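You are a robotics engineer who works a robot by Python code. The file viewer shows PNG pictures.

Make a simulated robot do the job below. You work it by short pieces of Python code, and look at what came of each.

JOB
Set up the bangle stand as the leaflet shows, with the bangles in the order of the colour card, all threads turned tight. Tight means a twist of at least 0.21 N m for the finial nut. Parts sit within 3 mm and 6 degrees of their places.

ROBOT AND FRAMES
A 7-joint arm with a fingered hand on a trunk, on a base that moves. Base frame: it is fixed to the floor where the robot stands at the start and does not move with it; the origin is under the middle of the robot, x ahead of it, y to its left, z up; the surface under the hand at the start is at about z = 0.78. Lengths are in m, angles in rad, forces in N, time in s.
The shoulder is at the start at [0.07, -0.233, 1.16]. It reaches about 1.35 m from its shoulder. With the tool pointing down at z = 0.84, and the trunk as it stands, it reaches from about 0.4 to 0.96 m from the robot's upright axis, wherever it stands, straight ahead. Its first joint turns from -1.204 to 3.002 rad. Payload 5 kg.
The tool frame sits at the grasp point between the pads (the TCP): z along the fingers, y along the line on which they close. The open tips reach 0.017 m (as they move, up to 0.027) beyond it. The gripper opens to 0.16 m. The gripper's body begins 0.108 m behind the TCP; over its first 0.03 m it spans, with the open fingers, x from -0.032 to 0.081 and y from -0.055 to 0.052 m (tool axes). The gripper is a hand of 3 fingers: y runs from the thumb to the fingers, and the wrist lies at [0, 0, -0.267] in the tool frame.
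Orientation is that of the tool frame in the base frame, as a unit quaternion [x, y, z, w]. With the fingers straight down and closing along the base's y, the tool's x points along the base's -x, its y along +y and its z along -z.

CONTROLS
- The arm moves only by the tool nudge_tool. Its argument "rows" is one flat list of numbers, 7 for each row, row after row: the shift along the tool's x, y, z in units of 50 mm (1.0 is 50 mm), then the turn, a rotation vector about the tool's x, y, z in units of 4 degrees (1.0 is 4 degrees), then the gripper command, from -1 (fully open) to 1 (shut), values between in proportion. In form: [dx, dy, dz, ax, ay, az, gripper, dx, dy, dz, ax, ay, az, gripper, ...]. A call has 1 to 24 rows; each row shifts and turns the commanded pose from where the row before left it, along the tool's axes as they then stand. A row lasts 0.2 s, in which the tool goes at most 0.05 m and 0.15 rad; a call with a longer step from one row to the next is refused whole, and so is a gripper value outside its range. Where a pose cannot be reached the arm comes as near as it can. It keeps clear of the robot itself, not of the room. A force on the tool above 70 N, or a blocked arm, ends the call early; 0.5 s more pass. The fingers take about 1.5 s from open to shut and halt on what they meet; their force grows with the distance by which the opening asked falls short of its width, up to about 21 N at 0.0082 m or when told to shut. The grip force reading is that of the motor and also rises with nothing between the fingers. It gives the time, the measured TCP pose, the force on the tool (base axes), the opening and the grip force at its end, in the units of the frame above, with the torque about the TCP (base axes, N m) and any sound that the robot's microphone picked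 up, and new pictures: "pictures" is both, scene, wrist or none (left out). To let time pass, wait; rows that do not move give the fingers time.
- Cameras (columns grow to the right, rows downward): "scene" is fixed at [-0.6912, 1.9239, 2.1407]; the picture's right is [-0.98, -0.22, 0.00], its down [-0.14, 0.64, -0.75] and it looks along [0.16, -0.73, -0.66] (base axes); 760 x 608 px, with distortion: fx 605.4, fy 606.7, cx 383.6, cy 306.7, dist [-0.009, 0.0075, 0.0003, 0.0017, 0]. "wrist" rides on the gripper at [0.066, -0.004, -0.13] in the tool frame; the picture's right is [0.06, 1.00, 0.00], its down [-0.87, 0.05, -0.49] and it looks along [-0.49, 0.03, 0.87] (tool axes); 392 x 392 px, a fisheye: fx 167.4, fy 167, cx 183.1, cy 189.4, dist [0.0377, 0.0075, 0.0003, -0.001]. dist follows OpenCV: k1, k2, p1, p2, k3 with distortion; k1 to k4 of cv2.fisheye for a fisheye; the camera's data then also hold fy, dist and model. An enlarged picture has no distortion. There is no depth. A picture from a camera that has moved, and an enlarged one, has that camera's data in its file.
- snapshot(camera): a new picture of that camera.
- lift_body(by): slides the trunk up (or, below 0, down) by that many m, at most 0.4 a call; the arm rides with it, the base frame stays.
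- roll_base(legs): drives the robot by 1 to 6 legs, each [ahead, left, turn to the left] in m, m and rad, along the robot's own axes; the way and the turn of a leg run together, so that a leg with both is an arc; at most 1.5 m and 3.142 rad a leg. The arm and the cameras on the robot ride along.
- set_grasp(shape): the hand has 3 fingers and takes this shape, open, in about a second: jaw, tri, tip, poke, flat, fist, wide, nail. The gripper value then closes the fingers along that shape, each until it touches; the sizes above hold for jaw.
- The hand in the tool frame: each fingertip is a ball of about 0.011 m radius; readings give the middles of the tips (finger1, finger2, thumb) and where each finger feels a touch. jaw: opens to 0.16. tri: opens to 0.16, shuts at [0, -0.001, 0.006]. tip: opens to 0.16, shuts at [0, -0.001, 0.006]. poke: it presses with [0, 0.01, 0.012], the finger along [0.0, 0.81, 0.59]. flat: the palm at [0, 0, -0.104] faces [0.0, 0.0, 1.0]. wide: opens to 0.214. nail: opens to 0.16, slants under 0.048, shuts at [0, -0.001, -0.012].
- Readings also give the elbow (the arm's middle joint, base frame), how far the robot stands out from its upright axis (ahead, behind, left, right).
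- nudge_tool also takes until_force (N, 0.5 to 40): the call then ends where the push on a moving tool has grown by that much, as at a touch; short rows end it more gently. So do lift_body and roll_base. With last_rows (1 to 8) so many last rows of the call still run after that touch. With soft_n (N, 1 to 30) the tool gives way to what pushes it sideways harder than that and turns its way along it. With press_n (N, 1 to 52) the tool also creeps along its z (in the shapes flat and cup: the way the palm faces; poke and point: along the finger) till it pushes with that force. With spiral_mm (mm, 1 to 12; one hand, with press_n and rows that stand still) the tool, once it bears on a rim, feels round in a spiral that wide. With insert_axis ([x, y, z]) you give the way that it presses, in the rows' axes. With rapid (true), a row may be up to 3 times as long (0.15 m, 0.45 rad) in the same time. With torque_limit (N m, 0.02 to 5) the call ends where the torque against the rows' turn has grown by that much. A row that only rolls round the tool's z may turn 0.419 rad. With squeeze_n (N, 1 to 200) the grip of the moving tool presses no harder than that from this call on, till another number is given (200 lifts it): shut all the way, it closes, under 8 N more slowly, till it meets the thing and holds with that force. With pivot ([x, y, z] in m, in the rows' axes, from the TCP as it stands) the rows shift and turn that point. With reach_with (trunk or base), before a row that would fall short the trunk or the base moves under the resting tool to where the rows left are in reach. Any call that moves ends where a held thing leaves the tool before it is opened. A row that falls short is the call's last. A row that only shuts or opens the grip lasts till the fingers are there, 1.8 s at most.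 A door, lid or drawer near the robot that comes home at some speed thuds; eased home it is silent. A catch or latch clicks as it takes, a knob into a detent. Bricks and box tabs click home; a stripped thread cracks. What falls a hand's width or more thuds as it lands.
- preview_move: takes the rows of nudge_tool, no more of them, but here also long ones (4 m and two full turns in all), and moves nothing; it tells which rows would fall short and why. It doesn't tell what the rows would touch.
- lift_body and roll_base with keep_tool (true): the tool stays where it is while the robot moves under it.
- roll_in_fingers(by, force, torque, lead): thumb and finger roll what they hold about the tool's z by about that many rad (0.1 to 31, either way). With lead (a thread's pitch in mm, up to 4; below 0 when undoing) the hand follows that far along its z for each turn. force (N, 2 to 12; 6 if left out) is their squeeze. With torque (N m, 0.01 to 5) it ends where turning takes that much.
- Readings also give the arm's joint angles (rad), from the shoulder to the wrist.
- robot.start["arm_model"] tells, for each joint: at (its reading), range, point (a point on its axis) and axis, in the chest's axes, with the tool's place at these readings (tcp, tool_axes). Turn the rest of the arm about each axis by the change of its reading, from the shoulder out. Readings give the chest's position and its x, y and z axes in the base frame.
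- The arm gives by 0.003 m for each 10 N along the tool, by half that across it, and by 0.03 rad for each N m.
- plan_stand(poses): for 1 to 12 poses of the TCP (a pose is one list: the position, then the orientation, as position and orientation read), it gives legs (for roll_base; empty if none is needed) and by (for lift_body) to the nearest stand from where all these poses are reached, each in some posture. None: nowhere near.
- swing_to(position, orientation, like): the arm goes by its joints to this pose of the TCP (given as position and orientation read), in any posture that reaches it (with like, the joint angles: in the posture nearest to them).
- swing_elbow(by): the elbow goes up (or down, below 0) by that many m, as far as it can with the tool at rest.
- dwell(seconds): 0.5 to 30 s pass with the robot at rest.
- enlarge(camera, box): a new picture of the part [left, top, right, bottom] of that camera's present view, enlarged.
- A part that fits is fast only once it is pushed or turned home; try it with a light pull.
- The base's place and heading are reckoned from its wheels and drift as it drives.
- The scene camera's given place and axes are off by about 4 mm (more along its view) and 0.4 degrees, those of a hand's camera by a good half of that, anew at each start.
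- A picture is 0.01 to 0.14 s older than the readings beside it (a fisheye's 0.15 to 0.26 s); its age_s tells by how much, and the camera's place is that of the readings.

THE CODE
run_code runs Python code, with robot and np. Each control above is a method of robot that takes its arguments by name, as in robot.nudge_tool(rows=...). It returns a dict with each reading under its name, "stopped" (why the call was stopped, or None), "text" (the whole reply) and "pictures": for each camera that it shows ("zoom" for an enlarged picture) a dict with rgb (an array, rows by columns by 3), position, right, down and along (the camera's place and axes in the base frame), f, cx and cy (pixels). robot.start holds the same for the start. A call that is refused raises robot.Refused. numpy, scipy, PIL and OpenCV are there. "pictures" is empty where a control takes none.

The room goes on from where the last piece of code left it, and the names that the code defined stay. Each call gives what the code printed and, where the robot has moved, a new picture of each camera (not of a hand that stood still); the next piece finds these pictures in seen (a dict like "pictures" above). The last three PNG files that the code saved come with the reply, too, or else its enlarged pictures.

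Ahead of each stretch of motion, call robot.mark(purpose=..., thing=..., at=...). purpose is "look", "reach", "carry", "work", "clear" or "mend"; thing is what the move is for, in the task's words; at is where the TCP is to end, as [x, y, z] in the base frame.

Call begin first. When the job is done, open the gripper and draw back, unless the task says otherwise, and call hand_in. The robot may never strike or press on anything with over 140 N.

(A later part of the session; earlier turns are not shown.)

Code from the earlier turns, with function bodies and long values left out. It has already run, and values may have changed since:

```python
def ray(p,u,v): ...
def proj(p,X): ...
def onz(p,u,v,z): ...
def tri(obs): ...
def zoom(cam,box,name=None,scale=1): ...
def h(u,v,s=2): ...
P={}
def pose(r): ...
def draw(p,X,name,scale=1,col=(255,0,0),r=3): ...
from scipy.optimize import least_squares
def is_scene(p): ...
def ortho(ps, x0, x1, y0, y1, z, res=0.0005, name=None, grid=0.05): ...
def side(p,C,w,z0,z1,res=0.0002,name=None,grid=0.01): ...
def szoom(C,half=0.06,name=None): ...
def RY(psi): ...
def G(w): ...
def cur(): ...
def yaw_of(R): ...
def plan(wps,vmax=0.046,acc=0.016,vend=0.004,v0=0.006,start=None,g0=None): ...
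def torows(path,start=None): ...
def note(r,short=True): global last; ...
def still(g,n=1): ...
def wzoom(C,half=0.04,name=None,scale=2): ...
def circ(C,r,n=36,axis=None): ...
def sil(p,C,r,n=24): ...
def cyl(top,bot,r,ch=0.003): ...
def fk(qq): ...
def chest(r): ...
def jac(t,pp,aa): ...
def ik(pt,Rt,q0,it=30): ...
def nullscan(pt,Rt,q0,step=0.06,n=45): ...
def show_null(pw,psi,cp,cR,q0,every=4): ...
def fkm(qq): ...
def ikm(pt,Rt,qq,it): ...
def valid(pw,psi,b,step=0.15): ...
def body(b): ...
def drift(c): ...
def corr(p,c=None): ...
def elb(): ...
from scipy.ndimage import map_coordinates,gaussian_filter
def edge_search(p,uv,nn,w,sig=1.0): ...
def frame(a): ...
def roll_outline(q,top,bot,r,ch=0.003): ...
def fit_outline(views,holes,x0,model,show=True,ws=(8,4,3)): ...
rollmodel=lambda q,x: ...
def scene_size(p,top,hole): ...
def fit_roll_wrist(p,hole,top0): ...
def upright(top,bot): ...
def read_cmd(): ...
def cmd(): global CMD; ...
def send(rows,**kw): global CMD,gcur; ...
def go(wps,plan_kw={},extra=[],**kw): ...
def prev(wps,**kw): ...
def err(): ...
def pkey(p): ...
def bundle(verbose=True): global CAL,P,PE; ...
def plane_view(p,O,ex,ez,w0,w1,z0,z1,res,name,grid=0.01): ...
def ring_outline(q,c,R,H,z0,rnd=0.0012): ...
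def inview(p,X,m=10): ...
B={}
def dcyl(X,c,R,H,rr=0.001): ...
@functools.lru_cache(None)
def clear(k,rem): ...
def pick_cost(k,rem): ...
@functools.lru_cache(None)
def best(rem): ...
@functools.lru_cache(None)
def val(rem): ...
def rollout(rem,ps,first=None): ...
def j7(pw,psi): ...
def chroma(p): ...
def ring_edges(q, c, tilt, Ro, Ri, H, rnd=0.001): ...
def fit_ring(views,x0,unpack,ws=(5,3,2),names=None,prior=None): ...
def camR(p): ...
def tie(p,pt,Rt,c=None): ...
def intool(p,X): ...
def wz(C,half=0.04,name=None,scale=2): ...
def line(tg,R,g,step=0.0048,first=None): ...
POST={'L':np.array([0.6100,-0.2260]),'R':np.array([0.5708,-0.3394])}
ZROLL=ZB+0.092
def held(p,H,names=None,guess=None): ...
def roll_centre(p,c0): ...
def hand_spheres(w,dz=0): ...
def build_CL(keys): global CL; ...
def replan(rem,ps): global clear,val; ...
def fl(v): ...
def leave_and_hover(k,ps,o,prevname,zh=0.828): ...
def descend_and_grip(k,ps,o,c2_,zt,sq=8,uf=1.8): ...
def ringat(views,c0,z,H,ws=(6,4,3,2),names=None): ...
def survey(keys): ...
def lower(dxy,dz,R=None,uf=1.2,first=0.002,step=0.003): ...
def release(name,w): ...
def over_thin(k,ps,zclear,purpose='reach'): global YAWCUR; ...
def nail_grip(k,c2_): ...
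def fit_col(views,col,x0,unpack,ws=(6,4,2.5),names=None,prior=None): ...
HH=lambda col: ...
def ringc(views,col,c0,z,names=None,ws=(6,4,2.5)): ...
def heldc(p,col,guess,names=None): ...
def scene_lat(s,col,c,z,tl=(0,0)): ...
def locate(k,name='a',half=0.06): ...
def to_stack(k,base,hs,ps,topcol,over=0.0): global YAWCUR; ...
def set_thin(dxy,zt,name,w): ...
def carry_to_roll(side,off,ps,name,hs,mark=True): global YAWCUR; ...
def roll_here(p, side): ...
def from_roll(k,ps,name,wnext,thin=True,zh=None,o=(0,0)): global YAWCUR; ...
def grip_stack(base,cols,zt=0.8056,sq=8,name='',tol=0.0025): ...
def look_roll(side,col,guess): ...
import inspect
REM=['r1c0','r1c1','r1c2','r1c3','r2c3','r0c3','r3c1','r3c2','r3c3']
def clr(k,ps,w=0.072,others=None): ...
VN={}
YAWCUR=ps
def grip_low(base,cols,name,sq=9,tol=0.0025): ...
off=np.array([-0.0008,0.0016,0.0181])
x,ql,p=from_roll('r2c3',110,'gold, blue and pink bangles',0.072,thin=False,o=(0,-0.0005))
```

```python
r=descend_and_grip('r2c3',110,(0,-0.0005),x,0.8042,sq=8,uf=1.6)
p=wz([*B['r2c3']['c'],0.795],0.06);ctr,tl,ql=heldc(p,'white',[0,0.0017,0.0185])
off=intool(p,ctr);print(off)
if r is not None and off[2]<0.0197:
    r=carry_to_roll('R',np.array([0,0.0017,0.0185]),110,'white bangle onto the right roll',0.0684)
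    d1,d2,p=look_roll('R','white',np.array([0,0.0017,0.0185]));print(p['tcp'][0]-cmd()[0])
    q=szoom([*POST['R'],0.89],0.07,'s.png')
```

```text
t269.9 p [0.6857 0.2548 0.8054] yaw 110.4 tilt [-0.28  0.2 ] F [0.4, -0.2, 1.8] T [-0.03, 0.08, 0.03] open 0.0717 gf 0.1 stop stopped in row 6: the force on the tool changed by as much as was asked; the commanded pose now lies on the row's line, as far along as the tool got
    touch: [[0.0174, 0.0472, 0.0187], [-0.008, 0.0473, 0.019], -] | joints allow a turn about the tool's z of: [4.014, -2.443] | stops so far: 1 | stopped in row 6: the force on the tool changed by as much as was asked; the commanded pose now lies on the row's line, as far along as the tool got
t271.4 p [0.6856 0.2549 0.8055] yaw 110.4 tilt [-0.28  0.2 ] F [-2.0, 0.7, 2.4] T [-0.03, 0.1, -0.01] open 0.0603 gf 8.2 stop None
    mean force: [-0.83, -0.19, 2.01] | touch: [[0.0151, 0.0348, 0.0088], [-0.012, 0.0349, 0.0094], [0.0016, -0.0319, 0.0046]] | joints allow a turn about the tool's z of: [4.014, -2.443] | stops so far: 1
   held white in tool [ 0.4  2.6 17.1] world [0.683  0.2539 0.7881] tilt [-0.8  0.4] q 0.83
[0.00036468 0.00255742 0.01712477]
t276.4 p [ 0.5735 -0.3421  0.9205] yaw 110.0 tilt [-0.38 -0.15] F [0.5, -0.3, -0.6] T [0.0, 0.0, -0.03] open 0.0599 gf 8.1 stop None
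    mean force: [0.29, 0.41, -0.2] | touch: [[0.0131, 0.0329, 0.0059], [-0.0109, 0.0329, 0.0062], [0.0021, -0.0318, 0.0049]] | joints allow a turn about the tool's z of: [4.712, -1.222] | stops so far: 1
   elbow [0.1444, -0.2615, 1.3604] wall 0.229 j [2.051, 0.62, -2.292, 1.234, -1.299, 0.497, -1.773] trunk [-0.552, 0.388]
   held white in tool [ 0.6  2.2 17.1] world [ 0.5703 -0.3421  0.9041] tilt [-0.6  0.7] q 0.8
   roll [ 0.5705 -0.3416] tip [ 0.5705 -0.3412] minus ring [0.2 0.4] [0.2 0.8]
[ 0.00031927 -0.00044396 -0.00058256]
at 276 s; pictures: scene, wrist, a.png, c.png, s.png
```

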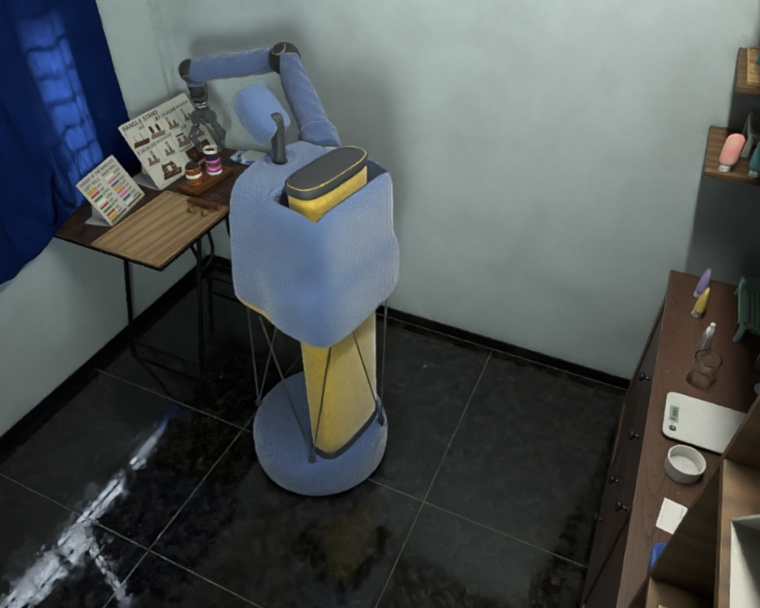

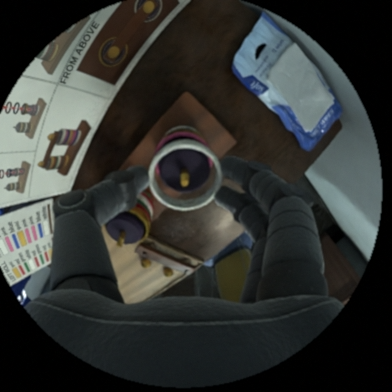

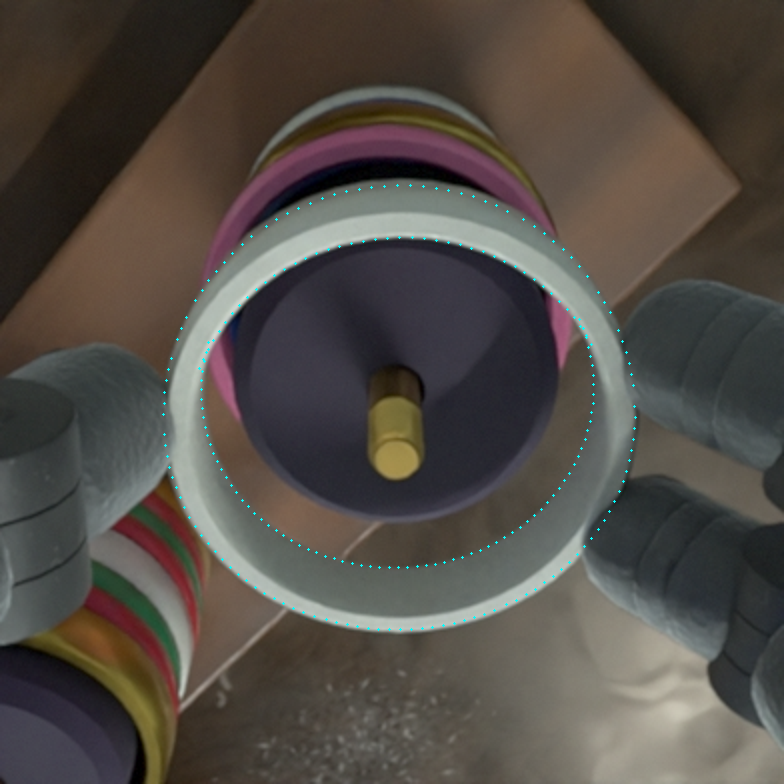

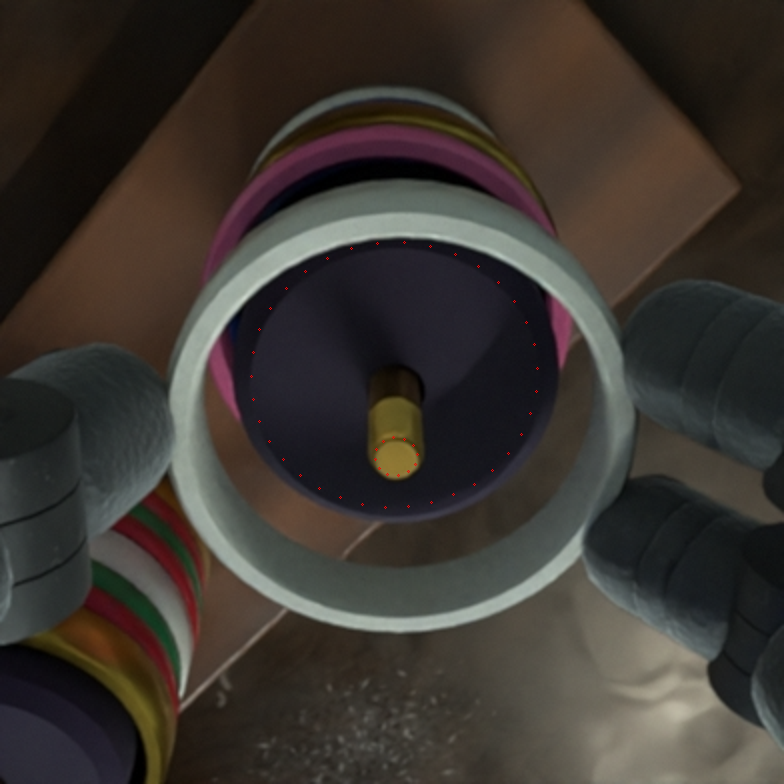

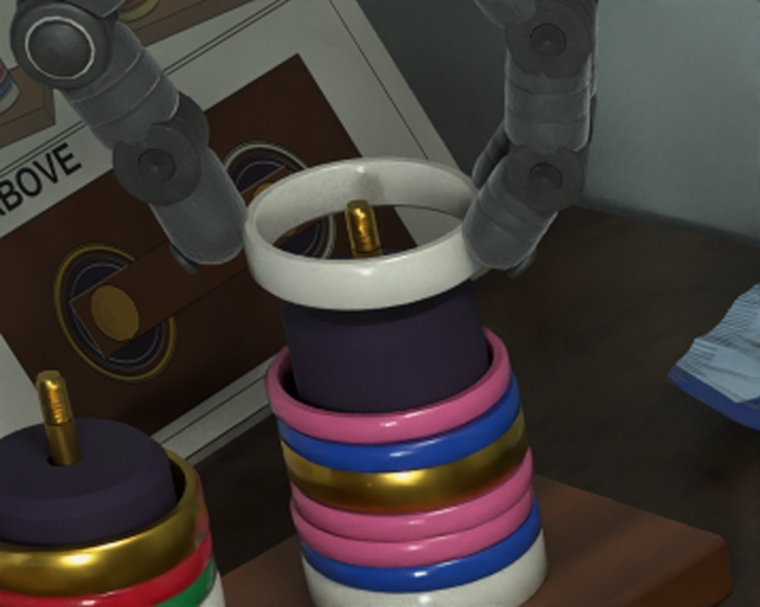

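```python
REM.remove('r2c3');POST['R']=np.array([0.5705,-0.3413])
r=lower([0.0003,0.0002],cmd()[0][2]-0.886,uf=1.6,first=0.003,step=0.0048)
q=szoom([*POST['R'],0.86],0.07,'s.png')
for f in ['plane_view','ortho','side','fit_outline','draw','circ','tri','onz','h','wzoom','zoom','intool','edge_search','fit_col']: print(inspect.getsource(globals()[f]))
```

```text
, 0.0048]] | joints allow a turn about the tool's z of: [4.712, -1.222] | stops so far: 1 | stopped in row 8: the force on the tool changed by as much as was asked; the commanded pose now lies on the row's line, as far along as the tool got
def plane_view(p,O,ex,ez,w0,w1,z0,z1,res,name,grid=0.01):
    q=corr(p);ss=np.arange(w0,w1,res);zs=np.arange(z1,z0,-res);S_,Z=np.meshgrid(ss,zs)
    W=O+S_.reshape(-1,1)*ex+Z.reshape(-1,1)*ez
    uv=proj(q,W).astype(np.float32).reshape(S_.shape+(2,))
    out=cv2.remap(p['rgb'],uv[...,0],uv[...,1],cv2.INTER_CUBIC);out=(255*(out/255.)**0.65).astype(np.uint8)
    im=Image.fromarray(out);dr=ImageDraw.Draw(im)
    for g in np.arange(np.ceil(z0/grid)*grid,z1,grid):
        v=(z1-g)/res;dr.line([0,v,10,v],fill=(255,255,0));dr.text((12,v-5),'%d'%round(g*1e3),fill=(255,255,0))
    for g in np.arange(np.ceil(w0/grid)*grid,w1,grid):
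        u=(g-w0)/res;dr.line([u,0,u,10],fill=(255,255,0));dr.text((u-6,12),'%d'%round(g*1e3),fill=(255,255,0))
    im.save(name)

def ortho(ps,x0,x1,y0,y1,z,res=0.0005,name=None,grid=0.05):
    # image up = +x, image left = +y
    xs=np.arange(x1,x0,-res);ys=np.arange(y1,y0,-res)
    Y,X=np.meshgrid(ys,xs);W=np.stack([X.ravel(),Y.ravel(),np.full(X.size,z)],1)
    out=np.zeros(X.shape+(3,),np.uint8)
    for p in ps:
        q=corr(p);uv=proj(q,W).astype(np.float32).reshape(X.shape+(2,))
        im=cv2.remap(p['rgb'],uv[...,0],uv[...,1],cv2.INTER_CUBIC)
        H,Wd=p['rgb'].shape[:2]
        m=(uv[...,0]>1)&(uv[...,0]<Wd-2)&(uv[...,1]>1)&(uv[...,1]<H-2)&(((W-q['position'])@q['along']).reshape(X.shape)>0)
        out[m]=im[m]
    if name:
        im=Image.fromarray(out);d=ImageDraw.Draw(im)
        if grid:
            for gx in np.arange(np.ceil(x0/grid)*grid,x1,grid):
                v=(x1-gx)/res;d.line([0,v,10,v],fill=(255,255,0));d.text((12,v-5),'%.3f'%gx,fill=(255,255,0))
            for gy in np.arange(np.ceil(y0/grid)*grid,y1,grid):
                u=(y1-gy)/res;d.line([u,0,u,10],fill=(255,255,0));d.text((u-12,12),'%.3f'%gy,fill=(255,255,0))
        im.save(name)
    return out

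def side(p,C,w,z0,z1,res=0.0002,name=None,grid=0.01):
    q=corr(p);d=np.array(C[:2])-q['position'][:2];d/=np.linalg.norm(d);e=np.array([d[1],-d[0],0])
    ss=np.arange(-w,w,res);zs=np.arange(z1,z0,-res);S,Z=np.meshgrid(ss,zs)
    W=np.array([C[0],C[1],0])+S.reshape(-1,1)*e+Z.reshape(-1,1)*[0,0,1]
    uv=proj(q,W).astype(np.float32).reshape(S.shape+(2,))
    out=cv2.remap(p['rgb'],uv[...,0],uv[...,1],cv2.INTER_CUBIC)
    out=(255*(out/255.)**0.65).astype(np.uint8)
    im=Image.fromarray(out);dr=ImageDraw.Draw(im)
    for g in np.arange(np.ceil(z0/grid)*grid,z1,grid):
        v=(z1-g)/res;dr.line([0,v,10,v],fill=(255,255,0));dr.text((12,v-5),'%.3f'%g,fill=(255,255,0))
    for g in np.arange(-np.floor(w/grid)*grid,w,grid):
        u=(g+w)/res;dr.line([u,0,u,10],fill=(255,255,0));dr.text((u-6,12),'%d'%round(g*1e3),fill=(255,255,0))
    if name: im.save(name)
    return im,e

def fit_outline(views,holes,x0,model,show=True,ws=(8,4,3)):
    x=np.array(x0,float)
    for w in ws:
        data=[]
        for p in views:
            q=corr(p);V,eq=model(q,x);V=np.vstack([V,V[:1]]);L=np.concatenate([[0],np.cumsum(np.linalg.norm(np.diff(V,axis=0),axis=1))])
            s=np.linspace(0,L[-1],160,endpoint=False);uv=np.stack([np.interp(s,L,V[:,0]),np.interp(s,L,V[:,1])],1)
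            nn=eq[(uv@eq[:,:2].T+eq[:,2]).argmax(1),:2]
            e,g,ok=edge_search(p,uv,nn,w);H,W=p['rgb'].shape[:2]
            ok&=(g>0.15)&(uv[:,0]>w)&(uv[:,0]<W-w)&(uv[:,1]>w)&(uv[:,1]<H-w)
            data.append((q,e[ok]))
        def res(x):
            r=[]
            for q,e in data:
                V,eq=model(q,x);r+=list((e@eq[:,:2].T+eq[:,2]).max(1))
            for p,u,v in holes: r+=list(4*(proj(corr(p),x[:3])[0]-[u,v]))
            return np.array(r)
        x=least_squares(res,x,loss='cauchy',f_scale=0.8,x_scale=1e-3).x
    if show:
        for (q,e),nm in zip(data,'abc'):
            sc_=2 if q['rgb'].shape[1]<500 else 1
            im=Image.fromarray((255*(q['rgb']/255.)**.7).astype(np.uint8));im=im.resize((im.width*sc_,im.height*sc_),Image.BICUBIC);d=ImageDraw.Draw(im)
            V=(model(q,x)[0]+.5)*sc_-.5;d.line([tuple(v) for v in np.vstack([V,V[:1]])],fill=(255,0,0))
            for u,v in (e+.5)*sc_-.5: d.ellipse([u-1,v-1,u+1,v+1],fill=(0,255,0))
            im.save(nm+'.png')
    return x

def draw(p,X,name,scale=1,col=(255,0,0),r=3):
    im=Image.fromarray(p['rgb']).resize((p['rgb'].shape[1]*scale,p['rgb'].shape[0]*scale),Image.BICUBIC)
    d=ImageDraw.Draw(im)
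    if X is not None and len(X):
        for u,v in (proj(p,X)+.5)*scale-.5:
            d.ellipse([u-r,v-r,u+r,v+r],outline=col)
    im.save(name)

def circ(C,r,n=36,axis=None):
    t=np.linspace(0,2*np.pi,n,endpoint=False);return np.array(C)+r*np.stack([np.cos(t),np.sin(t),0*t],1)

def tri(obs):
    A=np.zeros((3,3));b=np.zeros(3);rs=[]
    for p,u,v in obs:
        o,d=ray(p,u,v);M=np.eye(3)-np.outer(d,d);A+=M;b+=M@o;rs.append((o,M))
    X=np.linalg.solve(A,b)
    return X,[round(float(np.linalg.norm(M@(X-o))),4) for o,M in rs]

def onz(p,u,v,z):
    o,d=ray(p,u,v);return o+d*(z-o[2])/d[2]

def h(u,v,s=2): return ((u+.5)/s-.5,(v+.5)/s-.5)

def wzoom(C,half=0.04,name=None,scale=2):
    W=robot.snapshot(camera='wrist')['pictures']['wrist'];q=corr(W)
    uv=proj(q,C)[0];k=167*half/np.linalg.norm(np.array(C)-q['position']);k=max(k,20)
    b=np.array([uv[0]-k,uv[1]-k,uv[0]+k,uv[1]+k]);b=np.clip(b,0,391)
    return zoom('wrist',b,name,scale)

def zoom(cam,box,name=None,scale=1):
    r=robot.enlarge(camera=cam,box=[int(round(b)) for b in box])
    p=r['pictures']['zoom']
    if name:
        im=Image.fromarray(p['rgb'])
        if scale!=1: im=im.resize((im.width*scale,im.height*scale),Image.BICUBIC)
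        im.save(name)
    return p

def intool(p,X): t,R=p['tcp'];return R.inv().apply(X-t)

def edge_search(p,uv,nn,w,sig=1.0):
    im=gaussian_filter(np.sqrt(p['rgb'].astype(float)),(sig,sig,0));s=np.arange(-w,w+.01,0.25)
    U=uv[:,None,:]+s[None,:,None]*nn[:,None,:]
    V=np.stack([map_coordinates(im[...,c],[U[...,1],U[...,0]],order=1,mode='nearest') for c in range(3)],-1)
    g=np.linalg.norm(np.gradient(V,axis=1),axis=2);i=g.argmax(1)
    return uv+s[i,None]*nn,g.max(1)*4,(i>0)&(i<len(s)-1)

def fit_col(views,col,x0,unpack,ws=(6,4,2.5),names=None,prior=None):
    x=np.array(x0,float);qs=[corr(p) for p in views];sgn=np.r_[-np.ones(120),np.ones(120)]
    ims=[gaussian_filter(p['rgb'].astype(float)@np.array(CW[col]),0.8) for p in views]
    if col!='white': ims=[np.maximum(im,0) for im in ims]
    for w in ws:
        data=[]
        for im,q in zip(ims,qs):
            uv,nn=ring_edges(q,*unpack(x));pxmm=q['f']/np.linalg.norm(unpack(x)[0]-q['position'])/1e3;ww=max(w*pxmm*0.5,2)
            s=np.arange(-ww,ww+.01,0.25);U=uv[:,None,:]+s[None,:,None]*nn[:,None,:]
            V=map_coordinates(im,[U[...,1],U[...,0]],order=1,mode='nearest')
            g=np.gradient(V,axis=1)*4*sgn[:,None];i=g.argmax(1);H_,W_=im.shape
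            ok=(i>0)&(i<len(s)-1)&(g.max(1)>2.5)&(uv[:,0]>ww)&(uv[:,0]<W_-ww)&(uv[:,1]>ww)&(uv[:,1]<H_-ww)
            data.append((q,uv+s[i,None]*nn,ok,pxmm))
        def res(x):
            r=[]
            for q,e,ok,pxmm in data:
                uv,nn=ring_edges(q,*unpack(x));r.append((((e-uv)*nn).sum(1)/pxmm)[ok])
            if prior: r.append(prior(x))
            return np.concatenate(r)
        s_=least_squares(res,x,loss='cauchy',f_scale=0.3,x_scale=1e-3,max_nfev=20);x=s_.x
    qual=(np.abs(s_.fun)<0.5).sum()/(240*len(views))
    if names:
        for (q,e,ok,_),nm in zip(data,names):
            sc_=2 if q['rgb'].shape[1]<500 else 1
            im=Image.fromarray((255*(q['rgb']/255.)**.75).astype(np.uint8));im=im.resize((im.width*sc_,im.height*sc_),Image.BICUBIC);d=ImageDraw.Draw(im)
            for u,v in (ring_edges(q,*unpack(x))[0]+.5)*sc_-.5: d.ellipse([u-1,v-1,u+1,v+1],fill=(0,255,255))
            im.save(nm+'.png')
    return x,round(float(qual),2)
at 279 s; pictures: scene, wrist, s.png
```

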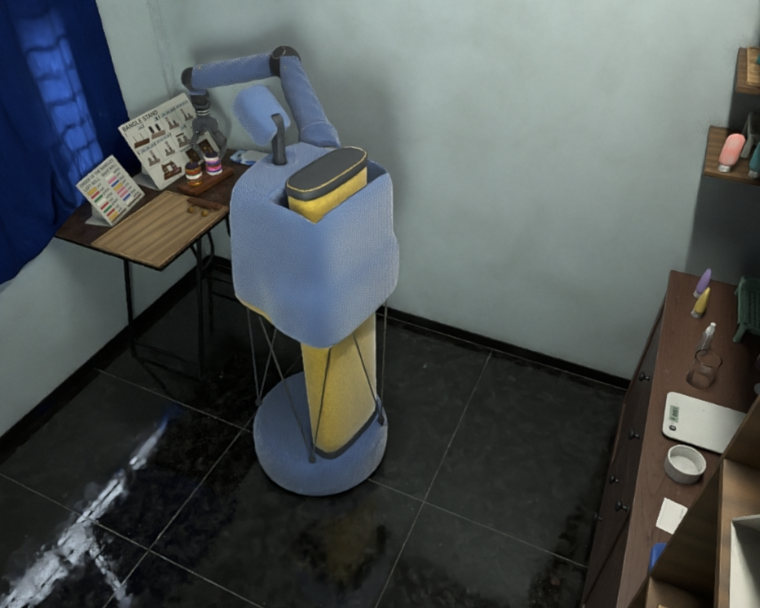

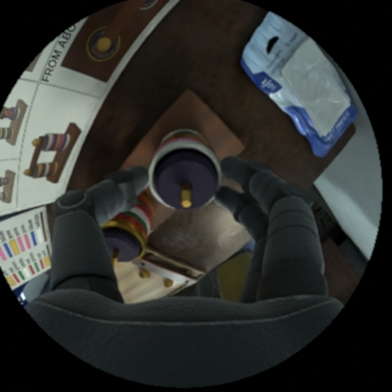

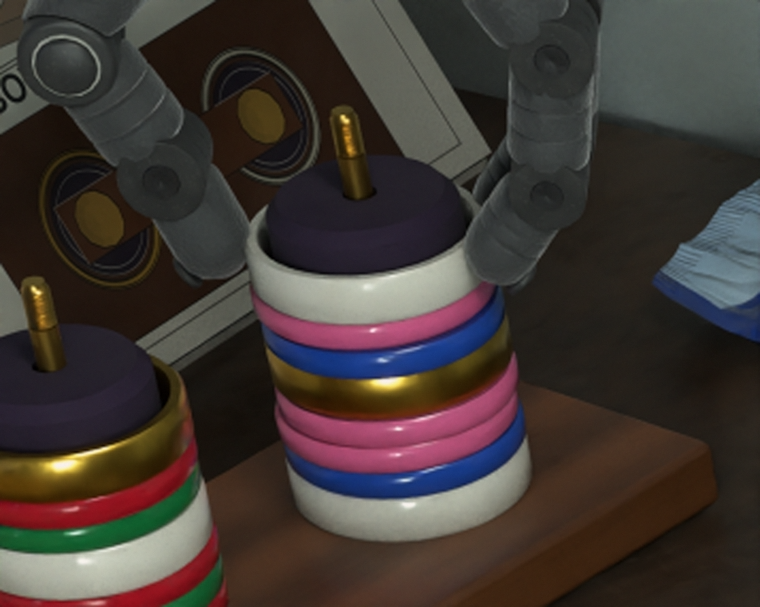

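```python
print(cur()[0])
ortho([VN['bar2'],VN['barf2'],VN['barn2']],0.40,0.60,-0.13,0.01,0.810,res=0.00025,name='a.png',grid=0.01)
ortho([VN['bar1'],VN['barf1'],VN['barn1']],0.40,0.60,-0.13,0.01,0.810,res=0.00025,name='b.png',grid=0.01)
SB=szoom([0.5,-0.05,0.80],0.085,'s.png')
```

```text
[ 0.5726 -0.34    0.888 ]
at 279 s; pictures: a.png, b.png, s.png
```

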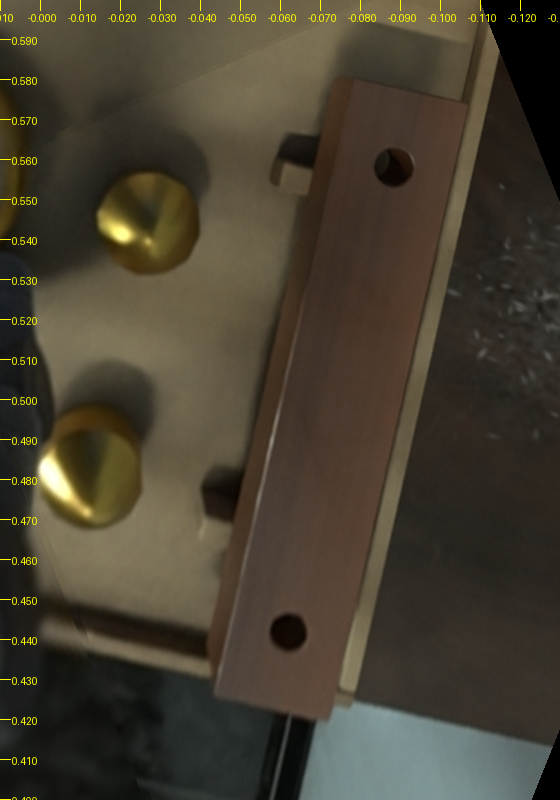

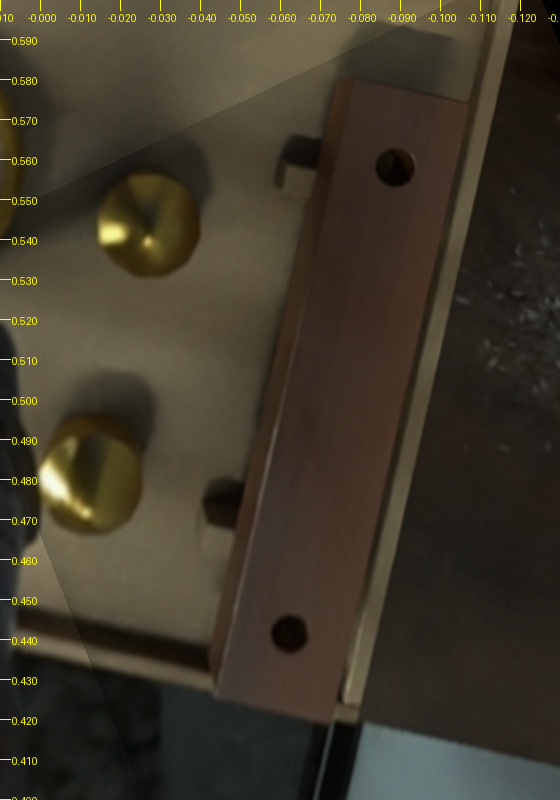

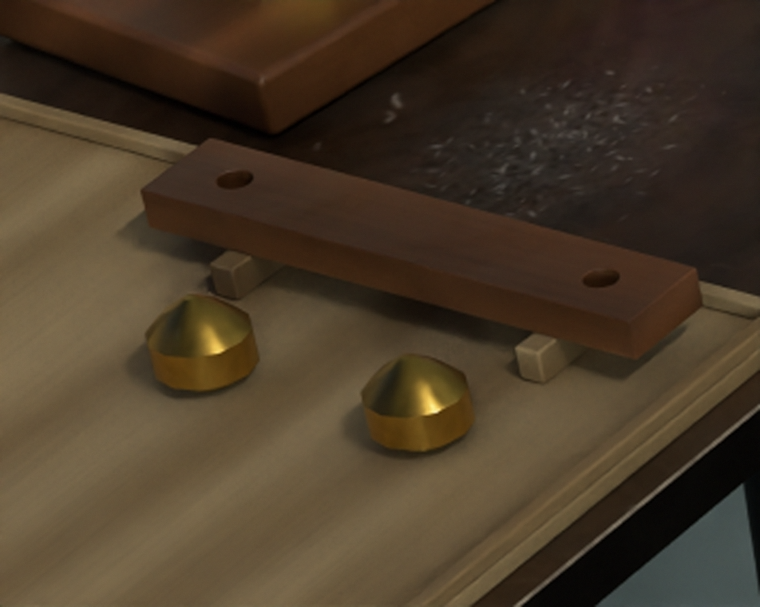

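```python
BARC=np.array([0.4992,-0.0755]);ps=167.2;Rg=RY(ps);c,C=cmd()
robot.mark(purpose='clear',thing='white bangle',at=fl([c[0],c[1],0.95]))
r=send(still(G(0.072)))
tg=np.array([*BARC,0.811])
robot.mark(purpose='reach',thing='bar',at=fl(tg))
d=tg[:2]-c[:2];L=np.linalg.norm(d);d/=L;dy=ps-YAWCUR
wps=[dict(p=[c[0],c[1],0.966],R=C,r=0.022),dict(p=[*(c[:2]+d*0.19),0.962],R=RY(YAWCUR+dy*0.75),r=0.04,g=G(0.044)),dict(p=[*(tg[:2]-d*0.004),0.875],R=Rg,r=0.035),dict(p=[tg[0],tg[1],0.833])]
r=go(wps,extra=still(G(0.044),2));YAWCUR=ps;elb()
VB=[wz([*BARC,0.81],0.1),wz([0.558,-0.0885,0.81],0.04),wz([0.4417,-0.062,0.81],0.04)]
VN['far4']=wz([*P['nut_far'][:2],0.80],0.03);VN['near4']=wz([*P['nut_near'][:2],0.80],0.03)
ortho(VB,0.40,0.60,-0.13,0.01,0.809,res=0.00025,name='a.png',grid=0.01)
q=szoom([0.59,-0.285,0.86],0.11,'s.png')
```

```text
t280.0 p [ 0.5726 -0.34    0.8878] yaw 110.0 tilt [0.04 0.25] F [0.8, 0.0, 1.1] T [-0.01, 0.04, -0.04] open 0.0709 gf 0.0 stop None
    mean force: [-0.01, -0.15, 0.19] | joints allow a turn about the tool's z of: [4.712, -1.222] | stops so far: 1
t283.1 p [ 0.4999 -0.0754  0.8338] yaw 166.8 tilt [-0.11  0.01] F [-0.4, 0.0, 0.2] T [-0.01, 0.02, -0.01] open 0.0427 gf 0.0 stop None
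    mean force: [0.11, 0.46, -0.31] | joints allow a turn about the tool's z of: [5.236, -0.873] | stops so far: 1
   elbow [0.1421, -0.262, 1.3567] wall 0.228 j [2.044, 0.628, -2.199, 1.861, -1.145, 0.265, -2.143] trunk [-0.55, 0.39]
at 283 s; pictures: scene, wrist, a.png, s.png
```

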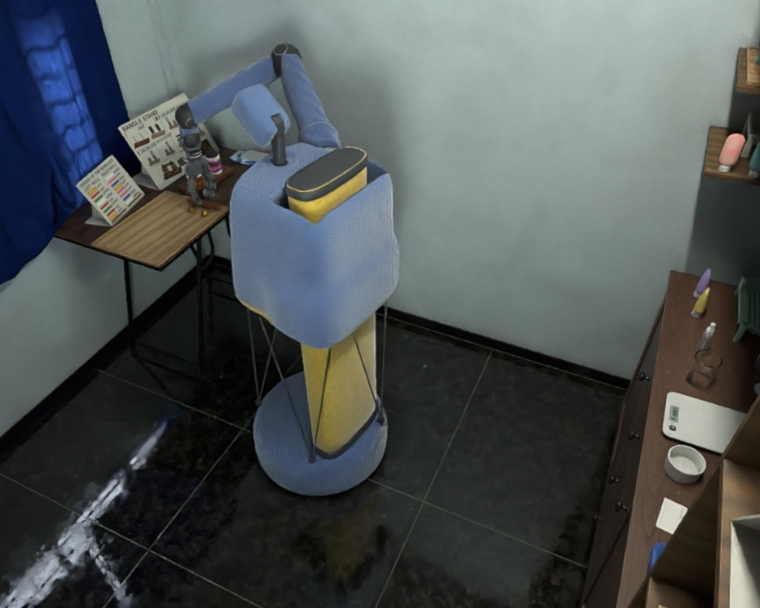

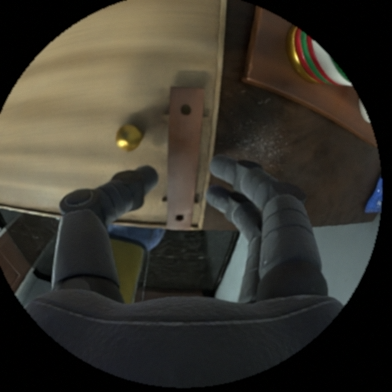

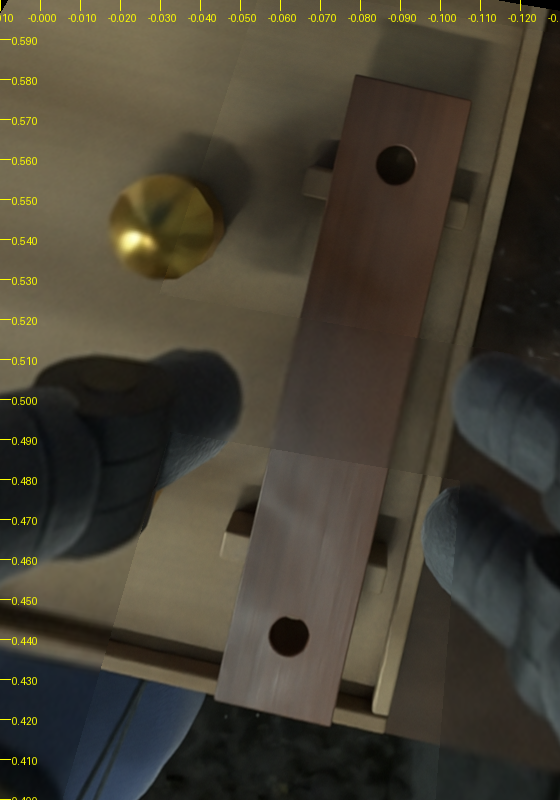

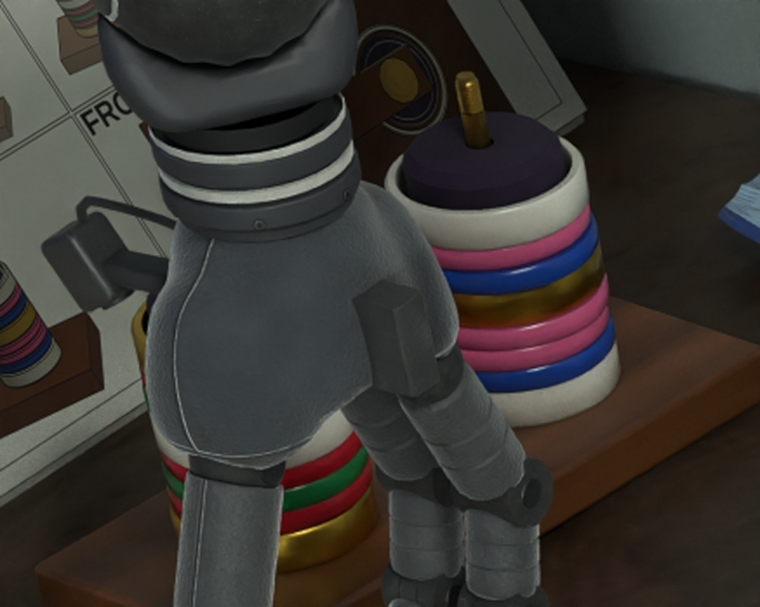

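```python
c,C=cmd();tg=np.array([0.4998,-0.0752])
r=lower(tg-c[:2],c[2]-0.8112,uf=1.6,first=0.004,step=0.0048)
if r['position'][2]<0.8135: r=send(still(1.0),squeeze_n=12)
VB=[wz([*BARC,0.81],0.1),wz([0.558,-0.0885,0.81],0.03,'b.png'),wz([0.4417,-0.062,0.81],0.03,'c.png')]
ortho(VB,0.40,0.60,-0.13,0.01,0.810,res=0.00025,name='a.png',grid=0.01)
```

```text
t284.6 p [ 0.4991 -0.076   0.8128] yaw 166.8 tilt [-0.1   0.13] F [0.8, -0.5, -0.4] T [0.01, 0.02, 0.0] open 0.0427 gf 0.1 stop None
    joints allow a turn about the tool's z of: [5.236, -0.873] | stops so far: 1
t286.1 p [ 0.4994 -0.0749  0.8118] yaw 166.8 tilt [-0.1   0.13] F [0.0, -0.1, 0.2] T [-0.01, -0.05, -0.03] open 0.0254 gf 12.4 stop None
    mean force: [0.09, -0.1, 0.16] | touch: [[0.0153, 0.0152, 0.0061], [-0.0148, 0.0142, 0.0067], [0.0003, -0.0152, 0.0044]] | joints allow a turn about the tool's z of: [5.236, -0.873] | stops so far: 1
at 286 s; pictures: scene, wrist, b.png, c.png, a.png
```

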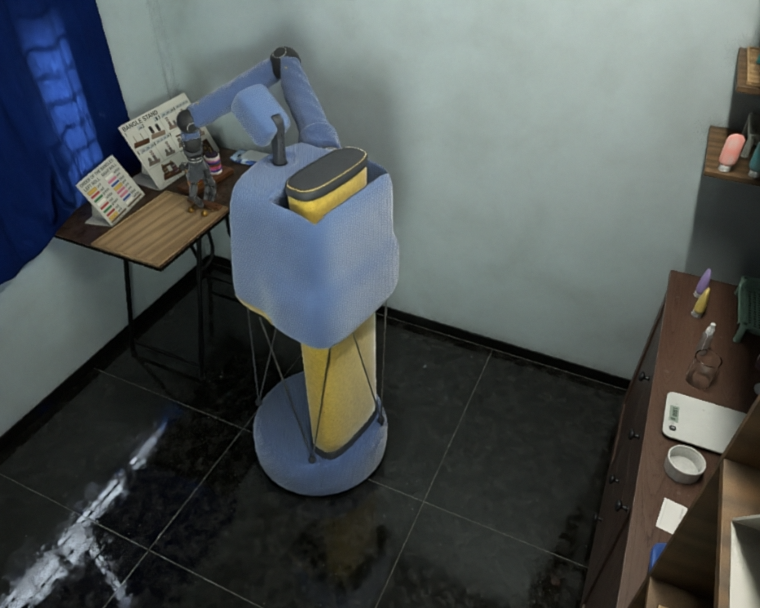

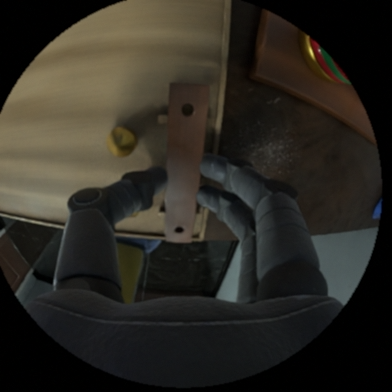

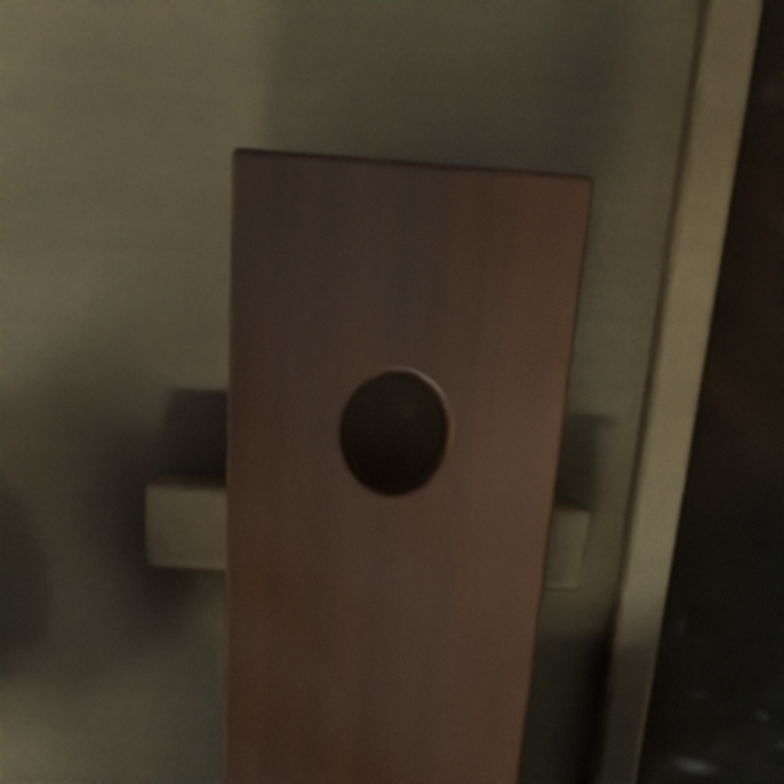

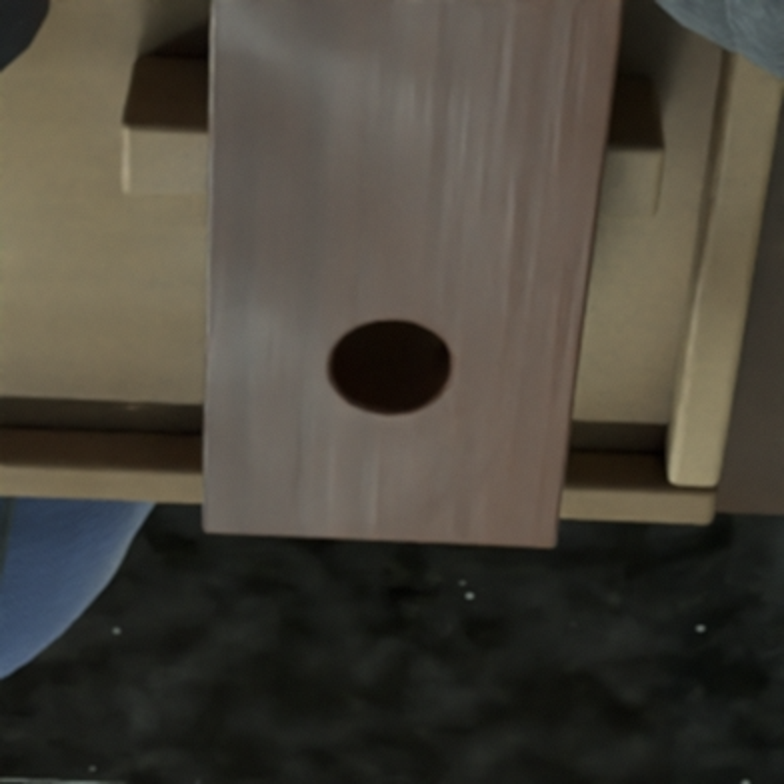

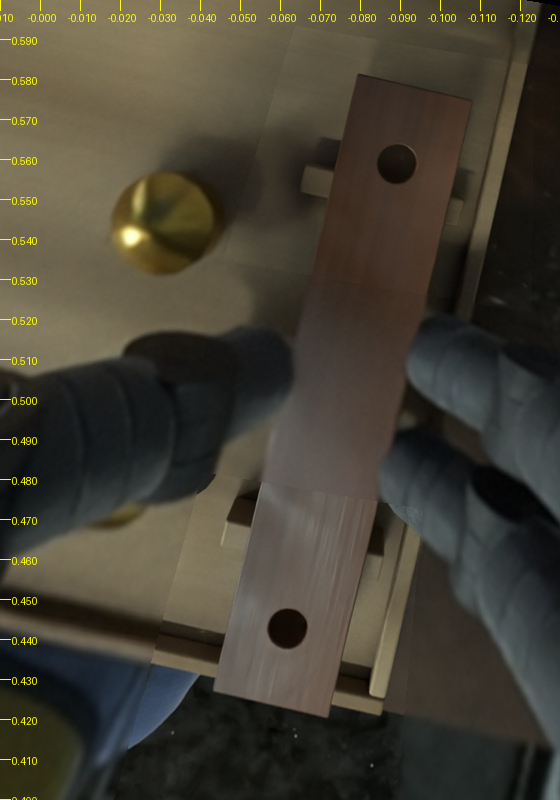

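```python
def circ_fit(p,ctr_tool,R0,sign,ws=(2.5,1.5,1.0),key=(1/3,1/3,1/3),fitR=True):
    # circle parallel to the tool's xy plane; sign=+1: brighter outside
    q=corr(p);t,R=p['tcp'];im=gaussian_filter(np.sqrt(p['rgb'].astype(float))@np.array(key),0.7)
    a=np.linspace(0,2*np.pi,72,endpoint=False);E=np.c_[np.cos(a),np.sin(a),0*a];c=np.array(ctr_tool,float);r0=R0
    for w in ws:
        s=np.arange(-w,w+.01,0.05)*1e-3;X=c+E[:,None,:]*(r0+s)[None,:,None]
        uv=proj(q,t+R.apply(X.reshape(-1,3))).reshape(72,-1,2);V=map_coordinates(im,[uv[...,1],uv[...,0]],order=1,mode='nearest')
        g=sign*np.gradient(V,axis=1);i=g.argmax(1);pts=X[np.arange(72),i,:2];ok=(i>0)&(i<len(s)-1)&(g.max(1)>0.3*np.percentile(g.max(1),75))
        f=lambda x:(np.linalg.norm(pts[ok]-x[:2],axis=1)-(x[2] if fitR else R0))*1e3
        x=least_squares(f,[*c[:2],r0],loss='cauchy',f_scale=0.15,x_scale=1e-3);c[:2]=x.x[:2];r0=x.x[2] if fitR else R0
    return c,r0,round(float((np.abs(x.fun)<0.2).sum()/72),2)
def holes(z0=0.0015):
    t,R=cur();ps_=[wz(t+R.apply([sx*0.06,0,z0]),0.03) for sx in (1,-1)];z=z0;H=[np.array([0.06,0,z]),np.array([-0.06,0,z])]
    for it in range(3):
        o=[circ_fit(p,[*h_[:2],z],0.0049,1,ws=(3,2,1) if it==0 else (1.5,1)) for p,h_ in zip(ps_,H)];H=[x[0] for x in o]
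        L=np.linalg.norm(H[0]-H[1]);z=-0.13+(z+0.13)*0.12/L
    print('   holes in tool',[(x[0]*1e3).round(2) for x in o],'R',[round(x[1]*1e3,2) for x in o],'q',[x[2] for x in o],'L %.2f'%(L*1e3))
    return H,ps_
HT,ps_=holes()
POST['L']=np.array([0.6108,-0.2276]);POST['R']=np.array([0.5704,-0.3412])
def bar_pose(HT,PL,PR):
    dv=PR-PL;aw=np.degrees(np.arctan2(dv[1],dv[0]));dt=HT[0]-HT[1];v=RY(0).apply(dt);ps=(aw-np.degrees(np.arctan2(v[1],v[0])))%360
    mid=(PL+PR)/2-RY(ps).apply((HT[0]+HT[1])/2)[:2];return mid,ps
mid,ps=bar_pose(HT,POST['L'],POST['R']);print(mid,ps)
c,C=cmd();Rg=RY(ps);zh=0.9203+0.004+HT[0][2]+0.012
wps=[dict(p=[c[0],c[1],0.895],R=C,r=0.04,v=0.035),dict(p=[0.515,-0.122,0.957],R=RY(141),r=0.035),dict(p=[*mid,0.957],R=Rg,r=0.016),dict(p=[*mid,zh])]
path=plan(wps,start=cmd(),vmax=0.04,acc=0.012,v0=0.003);print(len(path))
for q_,Q,g in path:
    e=[q_+Q.apply([s,0,0.0135]) for s in np.linspace(-0.08,0.08,17)]
    print(q_.round(3),round(yaw_of(Q)),round(min(np.linalg.norm(x[:2]-POST[s]) for x in e for s in 'LR'),3),round(e[0][2],3))
```

```text
holes in tool [array([61.47,  0.  ,  2.07]), array([-58.53,  -0.32,   2.07])] R [np.float64(4.89), np.float64(4.94)] q [1.0, 0.94] L 120.01
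[ 0.59093752 -0.28295993] 70.57823245037491
18
[ 0.5   -0.075  0.819] 167 0.139 0.806
[ 0.5   -0.075  0.839] 167 0.139 0.825
[ 0.5   -0.076  0.868] 167 0.138 0.855
[ 0.502 -0.081  0.894] 167 0.131 0.881
[ 0.505 -0.091  0.914] 159 0.113 0.901
[ 0.509 -0.104  0.933] 151 0.091 0.919
[ 0.515 -0.119  0.947] 144 0.069 0.933
[ 0.521 -0.135  0.954] 136 0.049 0.941
[ 0.529 -0.151  0.957] 128 0.035 0.943
[ 0.537 -0.169  0.957] 121 0.035 0.944
[ 0.545 -0.186  0.957] 113 0.044 0.944
[ 0.554 -0.204  0.957] 105 0.049 0.944
[ 0.562 -0.222  0.957] 97 0.04 0.944
[ 0.57  -0.239  0.957] 90 0.022 0.944
[ 0.579 -0.257  0.957] 82 0.006 0.944
[ 0.587 -0.274  0.956] 74 0.003 0.943
[ 0.591 -0.282  0.947] 71 0.002 0.933
[ 0.591 -0.283  0.938] 71 0.001 0.925
at 286 s; pictures: 691_zoom.png, 693_zoom.png
```

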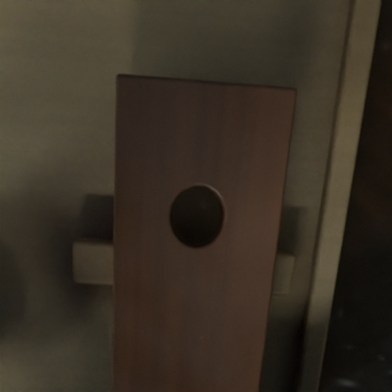

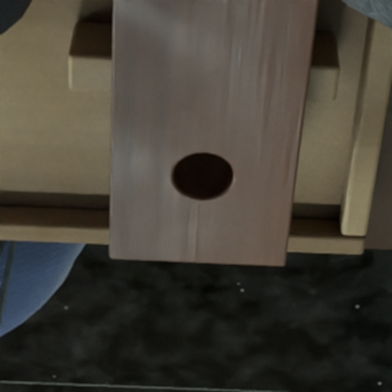

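```python
robot.mark(purpose='carry',thing='bar onto both posts',at=fl([*mid,ZROLL+0.014]))
r=send(torows(path,cmd())+still(1.0,2));YAWCUR=ps;elb()
HT,ps_=holes(0.002)
t,R=ps_[0]['tcp'];print(t,cmd()[0],yaw_of(R),[(t+R.apply(h_)).round(4) for h_ in HT])
pR=wz([*POST['R'],0.925],0.04,'a.png');pL=wz([*POST['L'],0.915],0.05,'b.png')
q=szoom([0.59,-0.285,0.91],0.075,'s.png')
```

```text
t290.2 p [ 0.5909 -0.2823  0.9387] yaw 70.7 tilt [0. 0.] F [-0.9, 0.6, -0.4] T [0.0, -0.03, 0.0] open 0.0251 gf 12.5 stop None
    mean force: [-0.04, 0.12, -0.59] | touch: [[0.0148, 0.0153, 0.0063], [-0.0158, 0.0163, 0.0076], [0.0006, -0.0155, 0.0063]] | joints allow a turn about the tool's z of: [4.014, -2.094] | stops so far: 1
   elbow [0.1563, -0.2522, 1.3606] wall 0.240 j [2.047, 0.602, -2.189, 1.292, -1.356, 0.457, -1.016] trunk [-0.55, 0.39]
   holes in tool [array([61.41,  0.37,  5.06]), array([-58.59,  -0.14,   5.06])] R [np.float64(5.0), np.float64(4.8)] q [0.88, 0.94] L 120.00
[ 0.59074934 -0.28220001  0.939302  ] [ 0.59093752 -0.28295993  0.93836647] 70.75150799682801 [array([ 0.5702, -0.3401,  0.9342]), array([ 0.6102, -0.2269,  0.9343])]
at 290 s; pictures: scene, wrist, a.png, b.png, s.png
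```

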